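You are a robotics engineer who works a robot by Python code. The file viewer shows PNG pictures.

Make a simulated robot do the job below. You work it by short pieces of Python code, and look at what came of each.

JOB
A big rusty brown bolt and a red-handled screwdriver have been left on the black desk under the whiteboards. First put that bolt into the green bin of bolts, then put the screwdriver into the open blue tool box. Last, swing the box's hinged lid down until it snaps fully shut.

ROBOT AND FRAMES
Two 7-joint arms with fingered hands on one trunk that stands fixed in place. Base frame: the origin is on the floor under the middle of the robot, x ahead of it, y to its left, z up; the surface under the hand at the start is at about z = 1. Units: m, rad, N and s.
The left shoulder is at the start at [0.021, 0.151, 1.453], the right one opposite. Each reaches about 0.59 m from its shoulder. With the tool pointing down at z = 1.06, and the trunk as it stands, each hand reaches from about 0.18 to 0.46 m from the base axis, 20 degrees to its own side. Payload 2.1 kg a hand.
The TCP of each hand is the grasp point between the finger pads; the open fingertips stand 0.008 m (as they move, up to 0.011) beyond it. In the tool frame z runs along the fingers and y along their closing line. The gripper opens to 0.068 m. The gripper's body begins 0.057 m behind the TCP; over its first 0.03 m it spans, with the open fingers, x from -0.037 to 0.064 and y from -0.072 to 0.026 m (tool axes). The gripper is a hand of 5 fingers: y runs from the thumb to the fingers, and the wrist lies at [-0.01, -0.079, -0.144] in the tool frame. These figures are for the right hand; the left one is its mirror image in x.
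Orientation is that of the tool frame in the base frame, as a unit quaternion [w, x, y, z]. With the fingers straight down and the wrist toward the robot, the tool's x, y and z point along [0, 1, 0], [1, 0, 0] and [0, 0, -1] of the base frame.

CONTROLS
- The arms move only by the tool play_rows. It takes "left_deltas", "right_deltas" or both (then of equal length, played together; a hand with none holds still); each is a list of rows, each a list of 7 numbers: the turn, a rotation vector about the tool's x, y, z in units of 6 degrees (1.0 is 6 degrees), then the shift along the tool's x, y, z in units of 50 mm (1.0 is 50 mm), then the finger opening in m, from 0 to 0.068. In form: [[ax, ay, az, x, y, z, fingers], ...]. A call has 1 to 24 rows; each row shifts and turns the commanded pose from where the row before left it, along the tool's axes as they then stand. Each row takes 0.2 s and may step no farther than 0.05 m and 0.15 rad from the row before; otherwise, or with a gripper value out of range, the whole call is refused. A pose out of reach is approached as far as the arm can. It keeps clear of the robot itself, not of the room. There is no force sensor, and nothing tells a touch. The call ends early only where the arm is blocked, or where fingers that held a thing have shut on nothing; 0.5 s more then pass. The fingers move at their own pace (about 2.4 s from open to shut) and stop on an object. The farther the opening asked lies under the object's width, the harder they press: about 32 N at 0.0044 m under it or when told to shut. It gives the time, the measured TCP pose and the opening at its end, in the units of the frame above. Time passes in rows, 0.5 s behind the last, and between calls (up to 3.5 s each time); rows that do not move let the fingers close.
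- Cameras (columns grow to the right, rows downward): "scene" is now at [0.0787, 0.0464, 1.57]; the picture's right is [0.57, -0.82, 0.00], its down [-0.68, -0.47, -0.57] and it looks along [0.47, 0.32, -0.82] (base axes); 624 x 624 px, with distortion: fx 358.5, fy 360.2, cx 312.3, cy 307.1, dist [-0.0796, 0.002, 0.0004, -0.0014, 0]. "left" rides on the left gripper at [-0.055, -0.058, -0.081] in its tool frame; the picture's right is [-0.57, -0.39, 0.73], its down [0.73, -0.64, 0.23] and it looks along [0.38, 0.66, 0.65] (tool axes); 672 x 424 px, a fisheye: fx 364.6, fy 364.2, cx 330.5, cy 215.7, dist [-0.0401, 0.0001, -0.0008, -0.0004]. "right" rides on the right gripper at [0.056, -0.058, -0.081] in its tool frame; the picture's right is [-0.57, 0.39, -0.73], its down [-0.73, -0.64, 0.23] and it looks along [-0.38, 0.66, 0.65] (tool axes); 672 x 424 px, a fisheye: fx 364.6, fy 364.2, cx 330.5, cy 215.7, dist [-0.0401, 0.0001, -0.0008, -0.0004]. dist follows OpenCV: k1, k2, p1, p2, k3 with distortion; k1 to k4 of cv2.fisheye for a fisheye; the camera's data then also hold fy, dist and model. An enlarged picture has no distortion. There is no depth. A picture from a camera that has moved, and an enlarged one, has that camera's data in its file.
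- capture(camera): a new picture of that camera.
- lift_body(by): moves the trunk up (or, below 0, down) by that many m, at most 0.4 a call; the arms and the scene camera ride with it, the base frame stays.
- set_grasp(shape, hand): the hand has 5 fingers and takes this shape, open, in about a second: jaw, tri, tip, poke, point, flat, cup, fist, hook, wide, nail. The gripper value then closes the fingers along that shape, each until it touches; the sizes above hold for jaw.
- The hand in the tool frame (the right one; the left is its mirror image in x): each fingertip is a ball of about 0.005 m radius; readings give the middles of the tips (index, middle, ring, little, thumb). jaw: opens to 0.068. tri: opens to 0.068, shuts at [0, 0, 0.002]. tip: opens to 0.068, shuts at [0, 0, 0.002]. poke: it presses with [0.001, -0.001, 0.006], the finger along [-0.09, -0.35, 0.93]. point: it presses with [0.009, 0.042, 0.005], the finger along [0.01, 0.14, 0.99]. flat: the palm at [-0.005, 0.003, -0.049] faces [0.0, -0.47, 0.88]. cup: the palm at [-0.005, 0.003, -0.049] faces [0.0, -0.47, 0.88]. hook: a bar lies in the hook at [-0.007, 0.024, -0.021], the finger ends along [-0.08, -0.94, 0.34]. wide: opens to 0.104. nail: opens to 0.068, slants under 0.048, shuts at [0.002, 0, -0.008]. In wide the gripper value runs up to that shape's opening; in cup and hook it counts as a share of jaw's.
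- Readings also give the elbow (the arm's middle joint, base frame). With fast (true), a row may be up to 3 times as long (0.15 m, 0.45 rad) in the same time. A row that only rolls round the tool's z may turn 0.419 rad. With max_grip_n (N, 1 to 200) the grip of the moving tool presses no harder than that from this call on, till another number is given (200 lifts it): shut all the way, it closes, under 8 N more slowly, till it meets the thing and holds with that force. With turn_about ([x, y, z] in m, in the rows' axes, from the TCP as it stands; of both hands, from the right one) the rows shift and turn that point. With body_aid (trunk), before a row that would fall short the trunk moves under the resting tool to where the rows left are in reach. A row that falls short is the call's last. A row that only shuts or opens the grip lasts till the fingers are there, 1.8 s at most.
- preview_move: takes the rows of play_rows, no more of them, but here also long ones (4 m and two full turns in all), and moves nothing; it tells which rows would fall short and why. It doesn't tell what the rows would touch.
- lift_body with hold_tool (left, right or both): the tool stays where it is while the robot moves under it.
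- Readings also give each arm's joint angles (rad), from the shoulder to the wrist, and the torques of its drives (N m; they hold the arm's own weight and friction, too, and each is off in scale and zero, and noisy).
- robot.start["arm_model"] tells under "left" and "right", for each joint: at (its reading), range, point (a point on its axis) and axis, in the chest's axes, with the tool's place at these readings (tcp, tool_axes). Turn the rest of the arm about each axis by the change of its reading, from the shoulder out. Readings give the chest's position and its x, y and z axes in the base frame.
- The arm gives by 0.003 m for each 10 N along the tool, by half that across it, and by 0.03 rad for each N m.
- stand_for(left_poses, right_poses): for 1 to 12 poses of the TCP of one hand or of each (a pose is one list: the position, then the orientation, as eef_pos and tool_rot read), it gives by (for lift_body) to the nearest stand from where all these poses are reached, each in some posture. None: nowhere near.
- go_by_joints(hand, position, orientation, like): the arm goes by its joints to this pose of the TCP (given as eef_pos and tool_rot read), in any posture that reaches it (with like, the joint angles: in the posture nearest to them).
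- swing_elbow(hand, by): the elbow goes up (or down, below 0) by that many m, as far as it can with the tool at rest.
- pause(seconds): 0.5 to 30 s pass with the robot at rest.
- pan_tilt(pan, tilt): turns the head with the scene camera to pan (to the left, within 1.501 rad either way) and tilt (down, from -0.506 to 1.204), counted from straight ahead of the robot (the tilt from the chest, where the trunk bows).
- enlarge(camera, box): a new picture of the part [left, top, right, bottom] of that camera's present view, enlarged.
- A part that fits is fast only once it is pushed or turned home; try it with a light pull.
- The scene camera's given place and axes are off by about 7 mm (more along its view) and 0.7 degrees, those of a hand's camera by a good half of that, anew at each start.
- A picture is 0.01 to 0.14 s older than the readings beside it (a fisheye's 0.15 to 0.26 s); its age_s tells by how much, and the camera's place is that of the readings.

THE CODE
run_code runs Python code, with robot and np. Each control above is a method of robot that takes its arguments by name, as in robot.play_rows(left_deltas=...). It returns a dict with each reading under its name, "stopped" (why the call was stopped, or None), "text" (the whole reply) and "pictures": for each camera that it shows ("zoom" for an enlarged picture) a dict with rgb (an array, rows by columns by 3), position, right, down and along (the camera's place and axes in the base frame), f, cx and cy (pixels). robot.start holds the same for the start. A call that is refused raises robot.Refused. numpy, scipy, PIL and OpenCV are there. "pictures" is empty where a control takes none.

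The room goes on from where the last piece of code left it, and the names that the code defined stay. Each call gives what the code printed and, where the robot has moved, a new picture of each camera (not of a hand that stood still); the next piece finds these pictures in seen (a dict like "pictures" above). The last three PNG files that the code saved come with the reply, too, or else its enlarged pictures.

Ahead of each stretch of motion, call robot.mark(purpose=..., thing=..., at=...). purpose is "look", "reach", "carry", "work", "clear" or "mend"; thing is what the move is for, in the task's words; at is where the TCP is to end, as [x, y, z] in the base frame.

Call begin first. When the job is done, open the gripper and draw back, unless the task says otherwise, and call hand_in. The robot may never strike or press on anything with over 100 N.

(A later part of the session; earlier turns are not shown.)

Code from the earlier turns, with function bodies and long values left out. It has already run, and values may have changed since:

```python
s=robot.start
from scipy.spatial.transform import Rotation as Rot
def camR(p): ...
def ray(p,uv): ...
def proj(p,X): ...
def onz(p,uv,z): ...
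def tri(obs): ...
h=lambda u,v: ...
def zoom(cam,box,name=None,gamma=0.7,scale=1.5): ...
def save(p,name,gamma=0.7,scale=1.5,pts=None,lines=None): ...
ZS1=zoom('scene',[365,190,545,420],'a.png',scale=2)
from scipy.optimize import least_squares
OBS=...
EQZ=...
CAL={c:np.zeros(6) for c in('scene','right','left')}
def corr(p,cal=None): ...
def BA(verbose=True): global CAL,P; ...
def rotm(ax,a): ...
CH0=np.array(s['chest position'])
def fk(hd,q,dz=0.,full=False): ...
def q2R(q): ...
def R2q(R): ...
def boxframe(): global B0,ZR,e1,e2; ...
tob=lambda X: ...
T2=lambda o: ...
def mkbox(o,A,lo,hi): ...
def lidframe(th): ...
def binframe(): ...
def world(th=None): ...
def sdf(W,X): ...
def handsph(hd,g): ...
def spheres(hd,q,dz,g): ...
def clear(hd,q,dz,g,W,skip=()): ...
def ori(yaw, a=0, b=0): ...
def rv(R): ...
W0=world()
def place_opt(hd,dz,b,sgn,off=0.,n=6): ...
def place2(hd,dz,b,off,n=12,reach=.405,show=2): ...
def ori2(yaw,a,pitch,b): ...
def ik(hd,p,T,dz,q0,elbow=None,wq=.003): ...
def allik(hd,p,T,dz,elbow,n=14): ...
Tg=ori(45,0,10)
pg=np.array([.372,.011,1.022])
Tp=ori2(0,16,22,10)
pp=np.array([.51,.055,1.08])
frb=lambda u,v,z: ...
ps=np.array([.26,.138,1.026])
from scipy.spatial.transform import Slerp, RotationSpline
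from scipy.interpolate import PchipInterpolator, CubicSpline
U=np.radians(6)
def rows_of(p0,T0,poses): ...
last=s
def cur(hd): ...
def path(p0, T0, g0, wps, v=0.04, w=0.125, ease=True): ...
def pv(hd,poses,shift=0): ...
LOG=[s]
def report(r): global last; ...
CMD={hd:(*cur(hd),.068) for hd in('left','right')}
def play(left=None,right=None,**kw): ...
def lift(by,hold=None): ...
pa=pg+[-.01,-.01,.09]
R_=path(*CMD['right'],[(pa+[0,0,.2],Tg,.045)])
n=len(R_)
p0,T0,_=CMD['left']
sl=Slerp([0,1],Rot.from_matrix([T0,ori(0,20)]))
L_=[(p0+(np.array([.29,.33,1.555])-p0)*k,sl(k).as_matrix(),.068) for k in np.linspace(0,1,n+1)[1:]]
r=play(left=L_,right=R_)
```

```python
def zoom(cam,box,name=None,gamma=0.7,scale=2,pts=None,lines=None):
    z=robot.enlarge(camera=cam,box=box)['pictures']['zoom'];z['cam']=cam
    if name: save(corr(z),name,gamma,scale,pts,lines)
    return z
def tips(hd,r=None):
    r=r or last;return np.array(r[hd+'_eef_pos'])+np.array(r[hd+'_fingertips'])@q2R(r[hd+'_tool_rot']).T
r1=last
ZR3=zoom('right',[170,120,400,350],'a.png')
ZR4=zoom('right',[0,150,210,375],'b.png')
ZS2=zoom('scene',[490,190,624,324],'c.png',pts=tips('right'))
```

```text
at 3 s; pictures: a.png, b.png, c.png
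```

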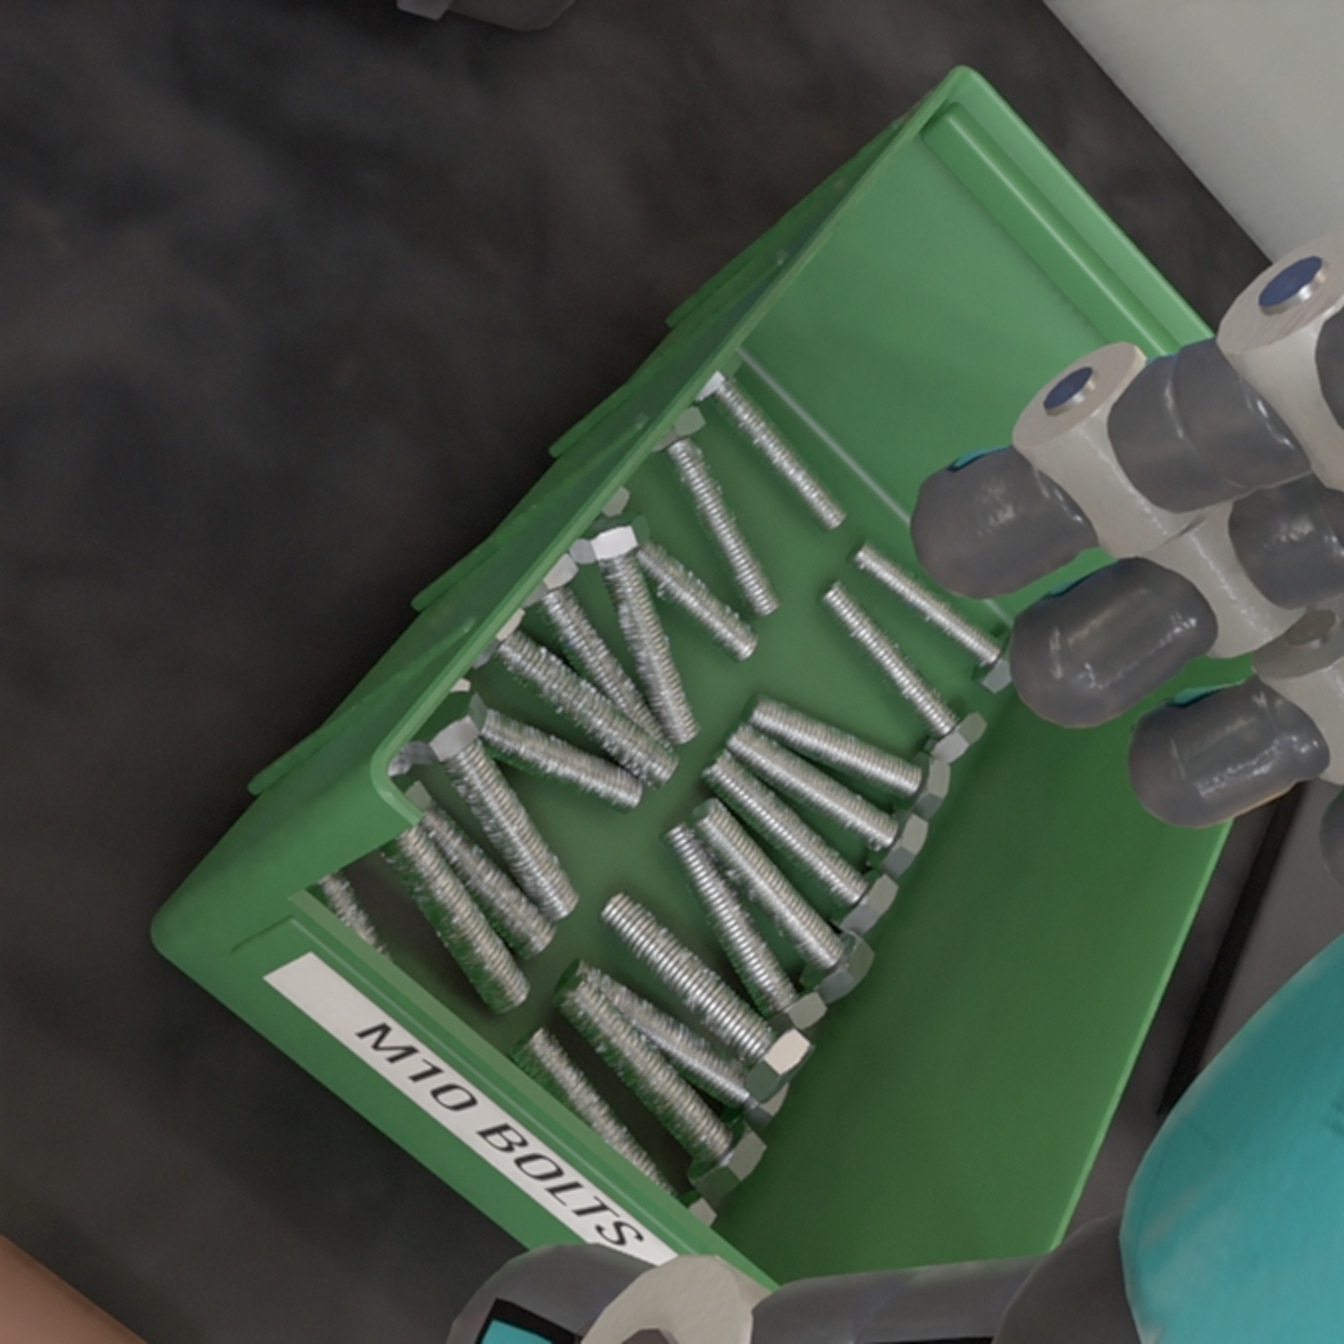

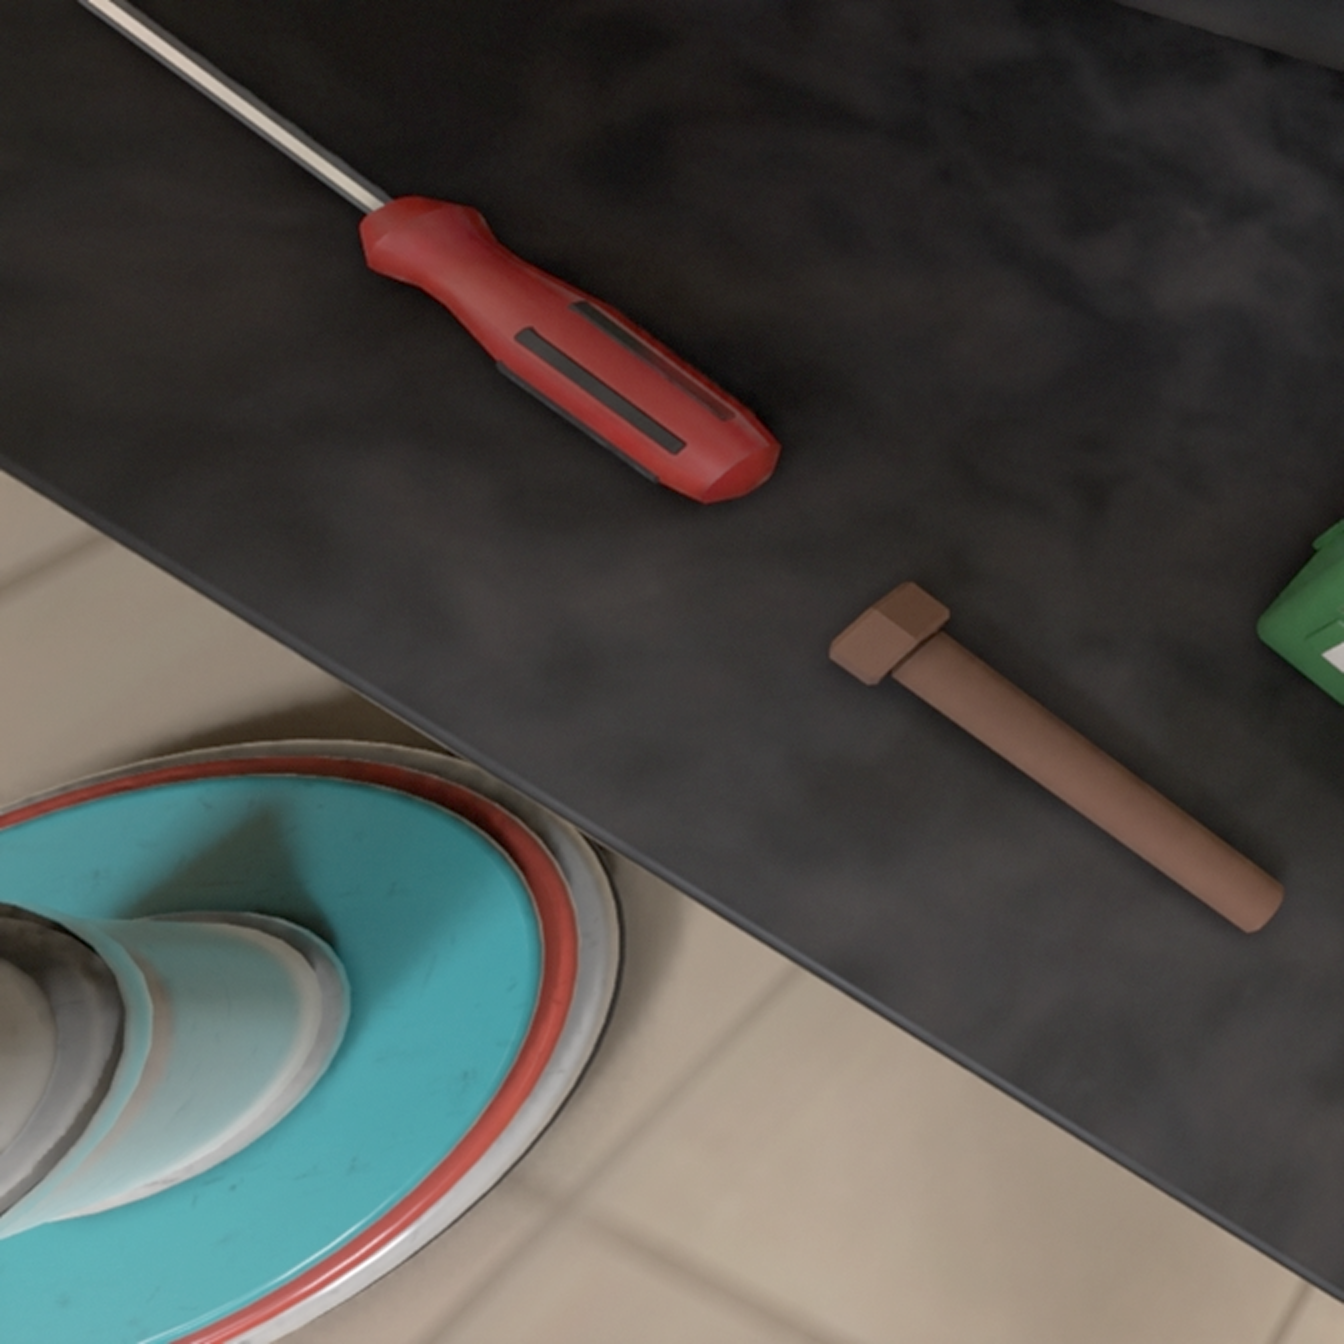

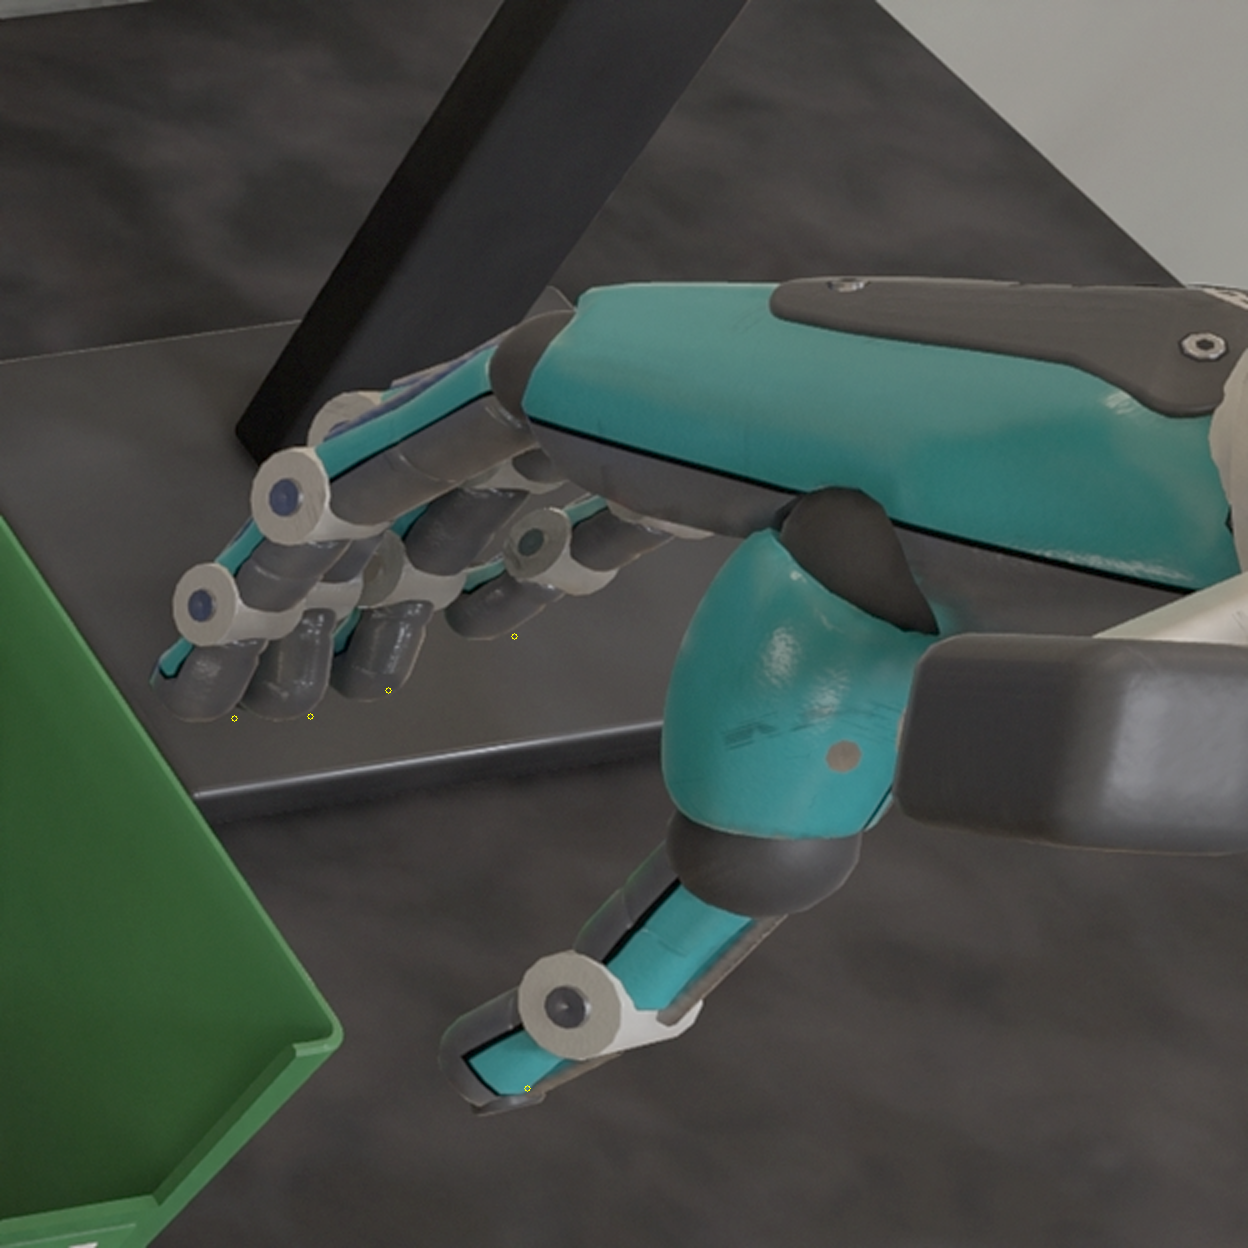

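```python
def add(p,**k):
    for n,uv in k.items(): OBS.setdefault(n,[]).append((p,*uv))
add(ZR3,binBL=(962,70),binFL=(378,768),bright=(787,1050),r1b=(253,790),r2b=(417,607),r2t=(641,420),r1t=(467,626),lab1=(263,977),lipL=(302,893))
add(ZS1,lipL=(525,791))
add(ZR4,s1=(522,334),s2=(680,448),s3=(576,305),s4=(730,416),btip=(1268,910),bhead=(890,633))
add(ZS2,binFR=(338,1035),lipR=(158,1198))
KNOWN=[(ZS2,uv,X) for uv,X in zip([(198,674),(284,676),(372,662),(481,604),(487,1055)],tips('right',r1))]
KNOWN+=[(ZR3,uv,X) for uv,X in zip([(972,535),(1072,665),(1188,768)],tips('right',r1))]
VOFF={}
vkey=lambda p:(p['cam'],)+tuple(np.round(p['position'],4))
def BA(show=None):
    global CAL,P,VOFF
    names=[n for n in OBS if len(OBS[n])>1];cams=['scene','right','left']
    X0=np.array([tri([(corr(p),h(u,v)) for p,u,v in OBS[n]])[0] for n in names])
    al=[(i,p,(u,v)) for i,n in enumerate(names) for p,u,v in OBS[n]]+[(len(names)+i,p,uv) for i,(p,uv,X) in enumerate(KNOWN)]
    XK=np.array([k[2] for k in KNOWN]);views=sorted({vkey(p) for _,p,_ in al});nv=len(views)
    I=np.array([a[0] for a in al]);C=np.array([cams.index(a[1]['cam']) for a in al]);V=np.array([views.index(vkey(a[1])) for a in al])
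    O=np.array([a[1]['position'] for a in al]);RR=np.array([camR(a[1]) for a in al]);D=np.array([camR(p).T@ray(p,h(*uv))[1] for _,p,uv in al])
    own=((I>=len(names))&(C>0))[:,None];sp=np.where(I>=len(names),.001,.0005)[:,None]
    sig=np.array([[.004,.004,.007,.007,.007,.007],[.0025,.0025,.004,.004,.004,.004],[.0025,.0025,.004,.004,.004,.004]]);k0=18+6*nv
    def obsres(x):
        c=x[:18].reshape(3,6)[C]+np.where(own,0,x[18:k0].reshape(-1,6)[V]);X=np.vstack([x[k0:].reshape(-1,3),XK])
        v=np.einsum('nji,nj->ni',RR,X[I]-O)-c[:,:3]
        v=Rot.from_rotvec(c[:,3:]).inv().apply(v); n=np.linalg.norm(v,axis=1,keepdims=True)
        return (v/n-D)/np.hypot(0.001,sp/n)
    def f(x):
        X=x[k0:].reshape(-1,3)
        r=[obsres(x).ravel(),(x[:18].reshape(3,6)/sig).ravel(),(x[18:k0].reshape(-1,6)/([.0015]*3+[.002]*3)).ravel()]
        for g in EQZ:
            z=np.array([X[names.index(n),2] for n in g]); r.append((z-z.mean())/0.001)
        r.append([X[names.index('tile'),2]/0.005])
        return np.concatenate(r)
    o=least_squares(f,np.concatenate([CAL['scene'],CAL['right'],CAL['left'],np.zeros(6*nv),X0.ravel()]),loss='soft_l1',f_scale=2,x_scale=0.01)
    cov=np.sqrt(np.diag(np.linalg.inv(o.jac.T@o.jac)))
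    CAL=dict(zip(cams,o.x[:18].reshape(3,6)));P=dict(zip(names,o.x[k0:].reshape(-1,3)));VOFF=dict(zip(views,o.x[18:k0].reshape(-1,6)))
    e=np.linalg.norm(obsres(o.x),axis=1)
    print(CAL,'cost',o.cost);[print(k[0],np.array(k[1:]),v) for k,v in VOFF.items()];print('known',e[I>=len(names)].round(1))
    for i,n in enumerate(names):
        if show is None or n in show: print(n,P[n],cov[k0+3*i:k0+3+3*i],e[I==i].round(1))
BA()
```

```text
{'scene': array([-0.0015,  0.0037,  0.0114,  0.0089, -0.0043,  0.0028]), 'right': array([-0.0002,  0.0036,  0.009 , -0.003 , -0.0005, -0.0056]), 'left': array([-0.0031, -0.0031, -0.0064,  0.001 ,  0.001 , -0.0002])} cost 32.14139820026924
left [0.1936 0.2426 1.5915] [-0.001  -0.001  -0.0007  0.0002  0.0003 -0.0001]
right [0.1943 0.0975 1.6007] [-0.0004  0.0008  0.0005 -0.0007 -0.0005 -0.0009]
right [ 0.2909 -0.0143  1.4018] [-0.0002 -0.0002  0.0002  0.0001  0.0003 -0.0003]
scene [0.0787 0.0464 1.57  ] [-0.0002  0.0002  0.0002  0.0008  0.0001  0.0002]
scene [0.0794 0.0454 1.5704] [-0.      0.0003  0.0002 -0.0001 -0.0004 -0.    ]
known [1.3 0.7 1.4 0.4 0.8 0.9 0.3 0.8]
fA [0.4851 0.2454 1.3332] [0.0032 0.0019 0.0024] [0.6 1.  0.5]
fB [0.4825 0.2142 1.3254] [0.0032 0.0016 0.0024] [0.4 0.5 0.3]
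fC [0.4436 0.2169 1.3255] [0.0029 0.0016 0.0024] [0.4 0.3 0.1]
fD [0.4466 0.2485 1.3324] [0.003  0.0018 0.0024] [0.8 0.7 0.2]
nA [0.2614 0.2631 1.3329] [0.0021 0.0019 0.0024] [0.3 0.3 0.4]
nB [0.2586 0.232  1.3256] [0.002  0.0017 0.0024] [0.2 0.6 0.4]
nC [0.2206 0.2348 1.325 ] [0.002  0.0017 0.0024] [0.6 0.5 0.1]
nD [0.223  0.2659 1.3323] [0.002  0.0019 0.0024] [0.3 0.2]
c1 [0.5079 0.499  1.1226] [0.0035 0.0039 0.0038] [0.9 0.8 0.3]
c2 [0.4643 0.5031 1.1229] [0.0033 0.0039 0.0038] [0.5 0.8 0.3]
c3 [0.2846 0.5166 1.1229] [0.0025 0.004  0.0038] [0.2 0.2]
c4 [0.2413 0.5204 1.123 ] [0.0024 0.004  0.0038] [0.3 0.2]
boxFF [0.5647 0.4847 1.1244] [0.0044 0.0042 0.0045] [0.2 0.7 0.5]
binBL [0.5814 0.2153 1.1253] [0.0037 0.0019 0.0034] [0.5 0.5 0.4]
binBR [0.6856 0.1126 1.1253] [0.0044 0.0015 0.0034] [0.6 1.  0.7]
binFR [ 0.5203 -0.0492  1.1257] [0.0032 0.0013 0.0034] [0.5 0.5 1.  0.3]
binFL [0.4181 0.0537 1.1253] [0.0026 0.001  0.0034] [1.1 1.1 1.1]
bright [0.5459 0.0076 1.0368] [0.0037 0.0013 0.0045] [0.5 0.3 0.1 0. ]
r2b [0.4865 0.1219 1.007 ] [0.003  0.0014 0.0043] [0.5 0.7 0.4 0.3]
r2t [0.4846 0.1225 1.113 ] [0.0029 0.0013 0.0034] [0.3 1.4 0.6 0.7]
r1b [0.4444 0.0802 1.0075] [0.0028 0.0012 0.0043] [0.7 0.8 0.3 0.3]
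r1t [0.4437 0.0816 1.1127] [0.0027 0.0011 0.0034] [0.4 1.  0.2 0.8]
lab1 [0.4314 0.0371 1.0375] [0.0029 0.0012 0.0047] [0.2 0.2 0.1]
lab2 [ 0.507  -0.0369  1.059 ] [0.0046 0.0017 0.0061] [0.4 0.4]
lipR [ 0.5207 -0.0433  1.0633] [0.0046 0.0016 0.0055] [0.3 0.4 0.5]
btip [ 0.4167 -0.0371  1.0116] [0.0028 0.0014 0.0047] [1.4 0.5 0.5 0.9]
bhead [0.3205 0.0603 1.0141] [0.0022 0.0012 0.0042] [0.5 0.4 0.7 0.1]
stip [0.1615 0.2338 1.0145] [0.0022 0.0025 0.0065] [0.2 0.2]
s1 [0.246  0.1414 1.0243] [0.002  0.0014 0.0041] [0.5 0.5 1.  0.5]
s2 [0.2759 0.1109 1.0247] [0.0021 0.0013 0.004 ] [0.3 0.5 0.6 0.3]
s3 [0.2547 0.1507 1.0233] [0.0021 0.0014 0.0041] [0.8 0.4 0.3 0.5]
s4 [0.2852 0.12   1.0251] [0.0021 0.0013 0.004 ] [0.2 0.6 0.3 0.1]
sneck [0.2198 0.1758 1.0141] [0.0022 0.0019 0.0063] [0.2 0.2]
sbutt [0.2926 0.1046 1.0078] [0.0026 0.0014 0.0064] [0.8 0.8]
mon [ 0.8298 -0.1642  1.0146] [0.007  0.0031 0.0057] [0.7 0.2 0.6]
post [ 0.8689 -0.0119  0.9768] [0.0076 0.0024 0.0062] [0.1 0.1]
deskRF [ 0.7694 -0.488   1.0072] [0.0057 0.0051 0.0044] [0.6 0.7]
deskLB [0.2484 0.8625 1.0071] [0.0032 0.0074 0.0044] [0.6 0.4]
tile [ 0.6043 -0.6075 -0.0001] [0.0043 0.005  0.005 ] [0.3 0.3]
lipL [0.4248 0.045  1.0766] [0.003  0.0012 0.0046] [0.3 0.4]
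at 3 s; pictures: none, as the robot has not moved
```

```python
boxframe();ZD=1.002;ZRIM=1.124;VH=-.212;W0=world()
for hd in CMD: print(hd,clear(hd,last[hd+'_joint angles'],-.21,CMD[hd][2],W0))
r=lift(-.21);r2=last
ZR5=zoom('right',[20,130,300,410],'a.png')
ZS3=zoom('scene',[230,130,624,524],'b.png')
```

```text
left (0.052, 4, 'latchn')
right (0.04, 6, 'binFL')
t 6.1 stopped None dz -0.211
  left [0.2879, 0.3274, 1.3474] g 0.0674 q [0.501, 1.817, 0.37, 1.73, 1.758, -1.37, 0.244] el [0.0219, 0.3608, 1.3086] tq [1.21, 3.93, 1.8, -0.58, -0.19, 0.33, -0.02] (0.053, 4, 'latchn')
  right [0.3607, -0.0017, 1.1035] g 0.0453 q [1.417, 0.606, -1.318, 1.782, -1.791, 1.079, -2.709] el [0.2197, -0.2545, 1.2132] tq [5.32, -0.12, 2.44, 0.13, -0.07, -0.3, -0.02] (0.044, 6, 'binFL')
at 6 s; pictures: scene, right, left, a.png, b.png
```

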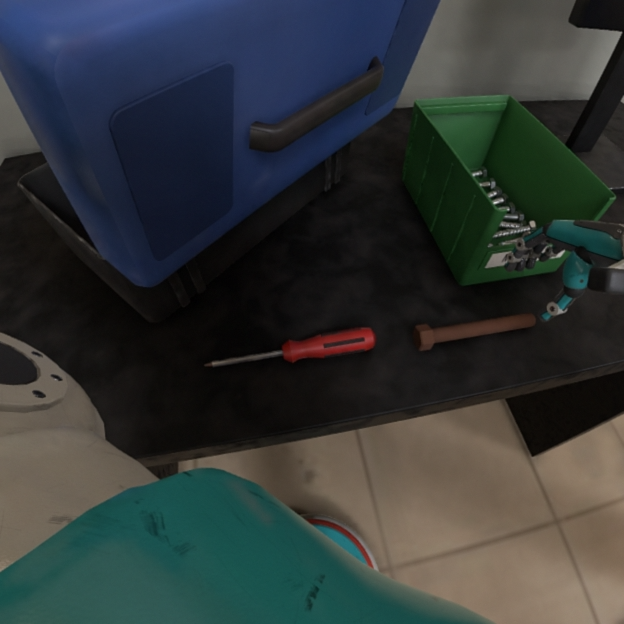

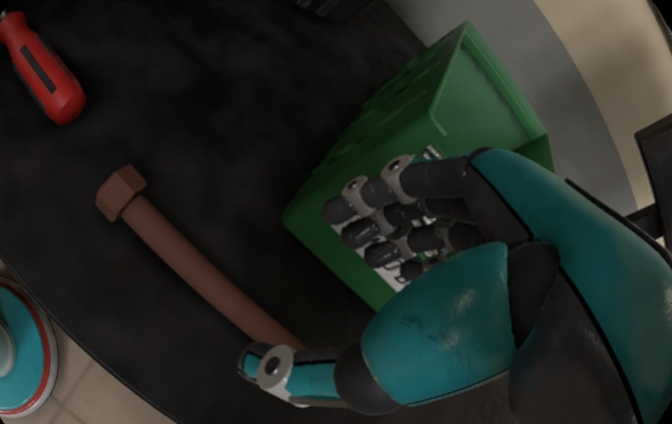

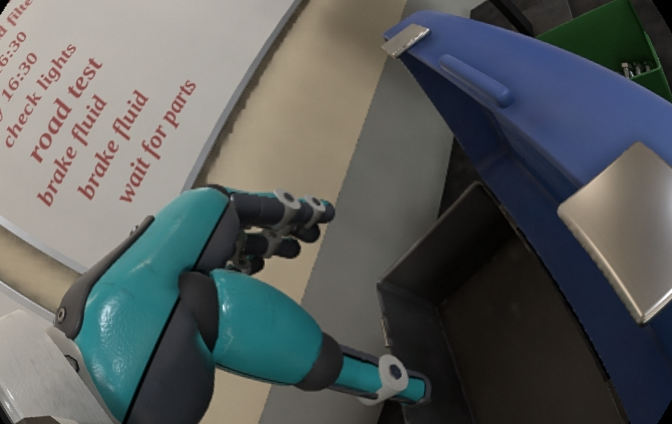

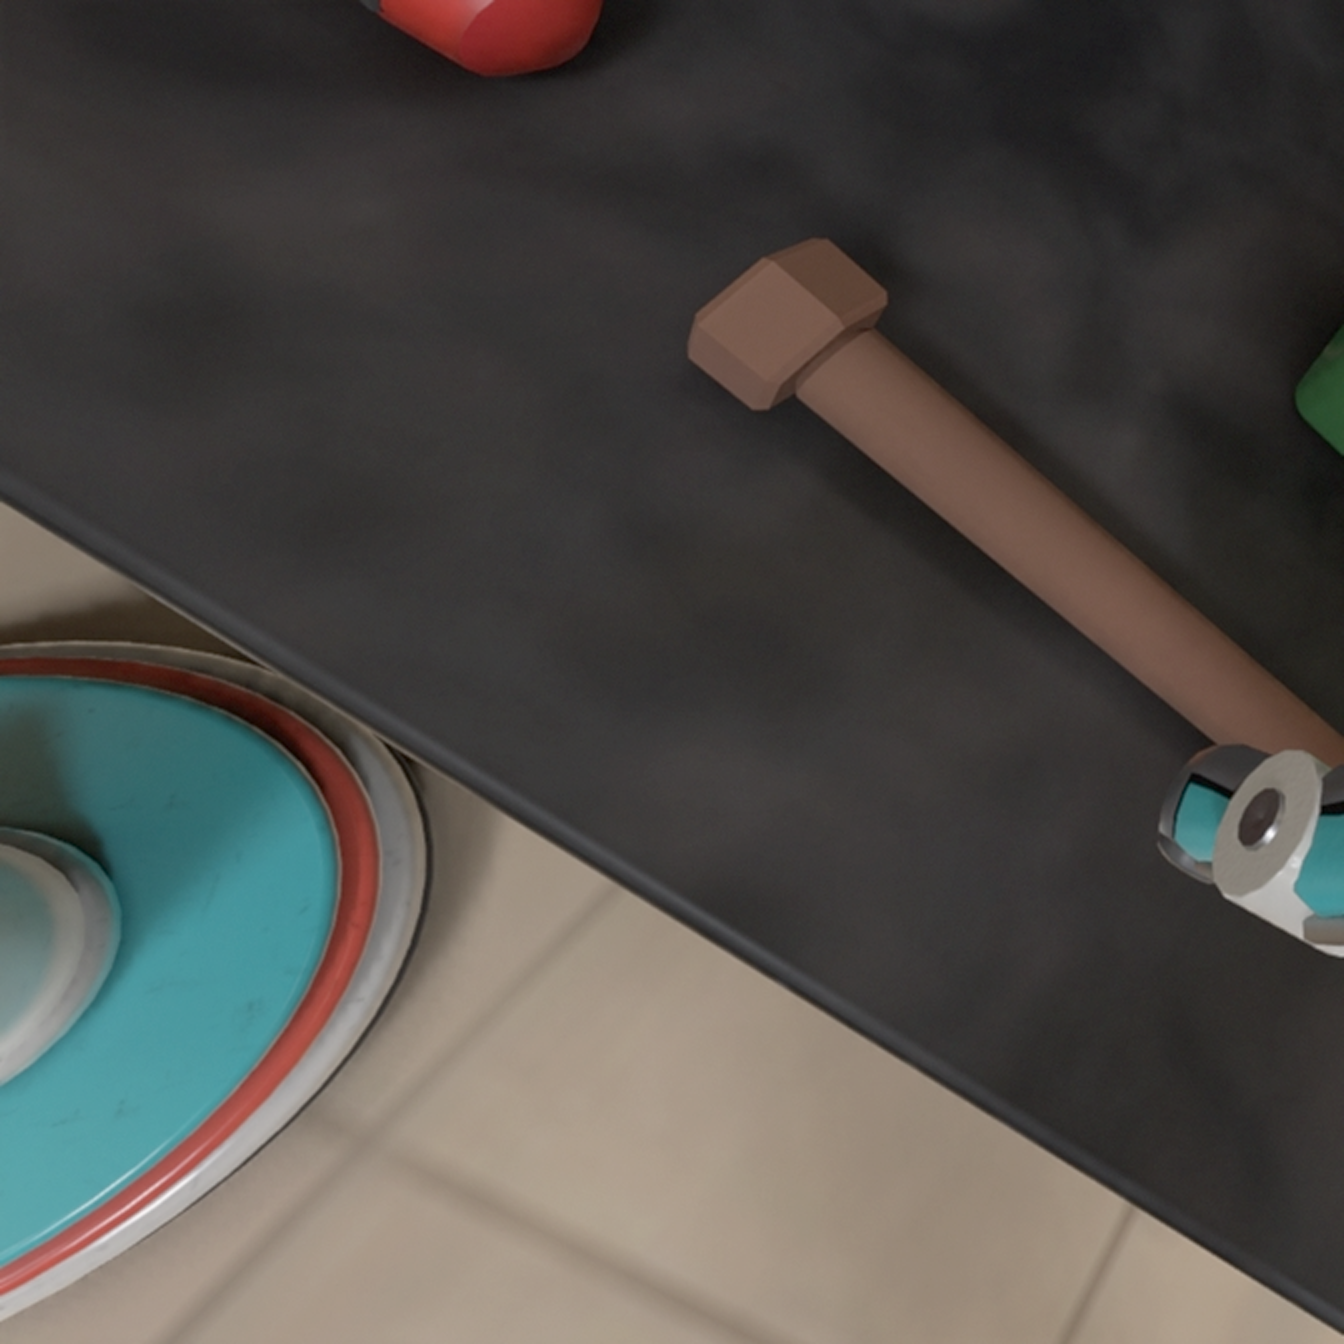

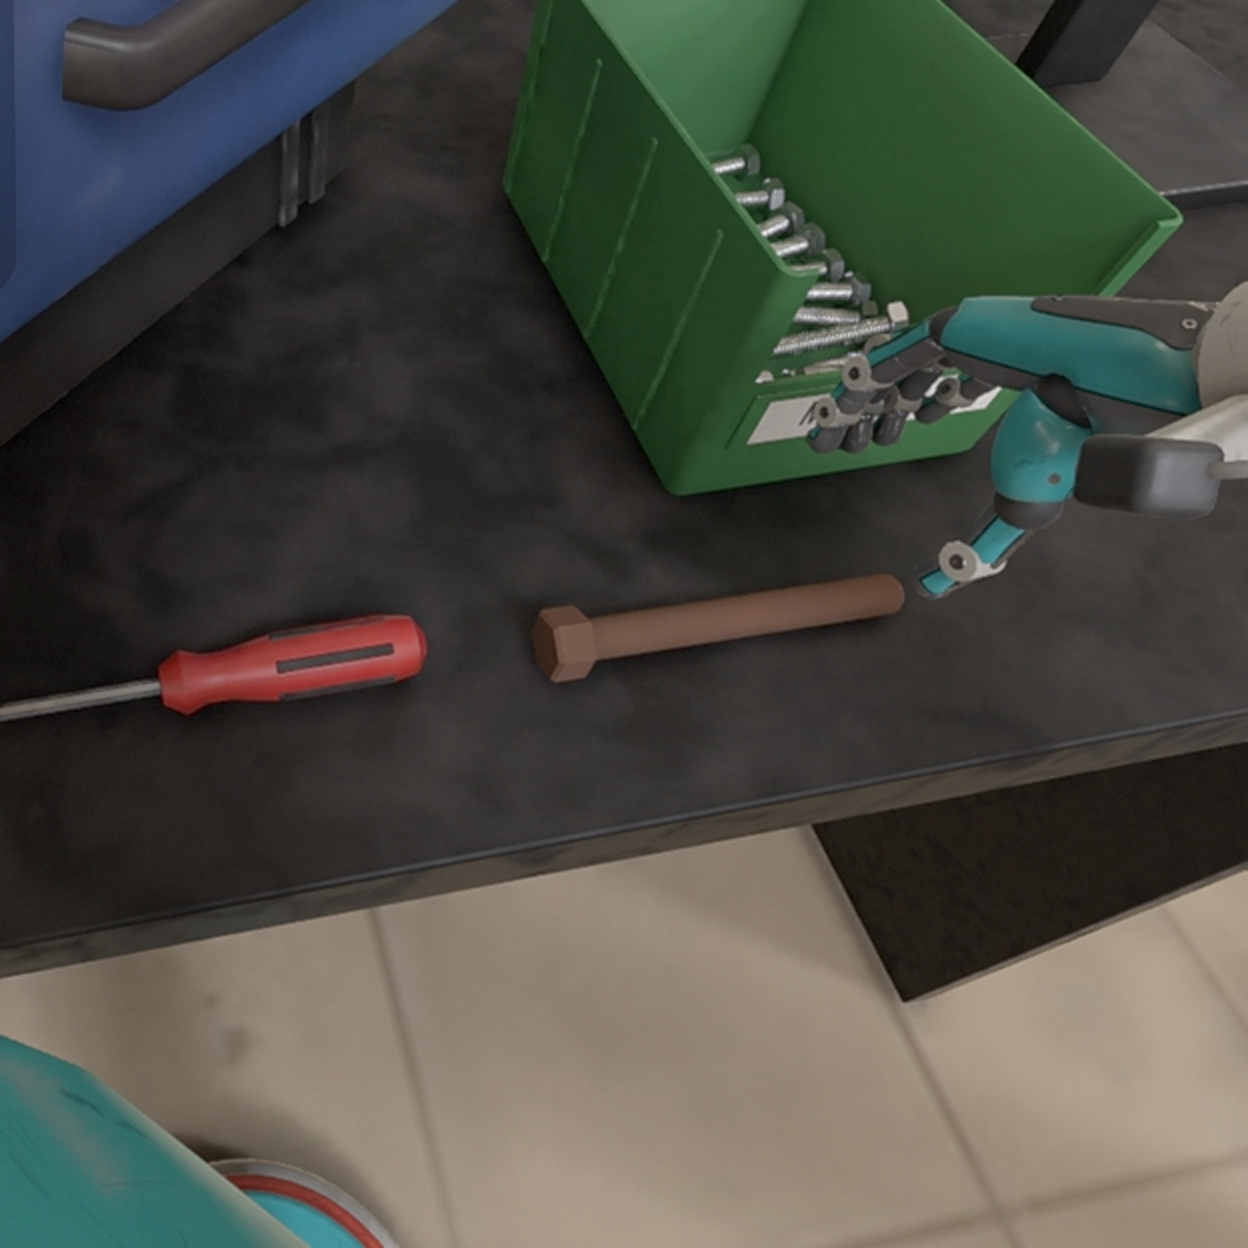

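```python
ZS4=zoom('scene',[400,210,590,400],'a.png')
ZR6=zoom('right',[0,10,100,130],'b.png')
ZL4=zoom('left',[365,10,672,360],'c.png')
```

```text
at 6 s; pictures: a.png, b.png, c.png
```

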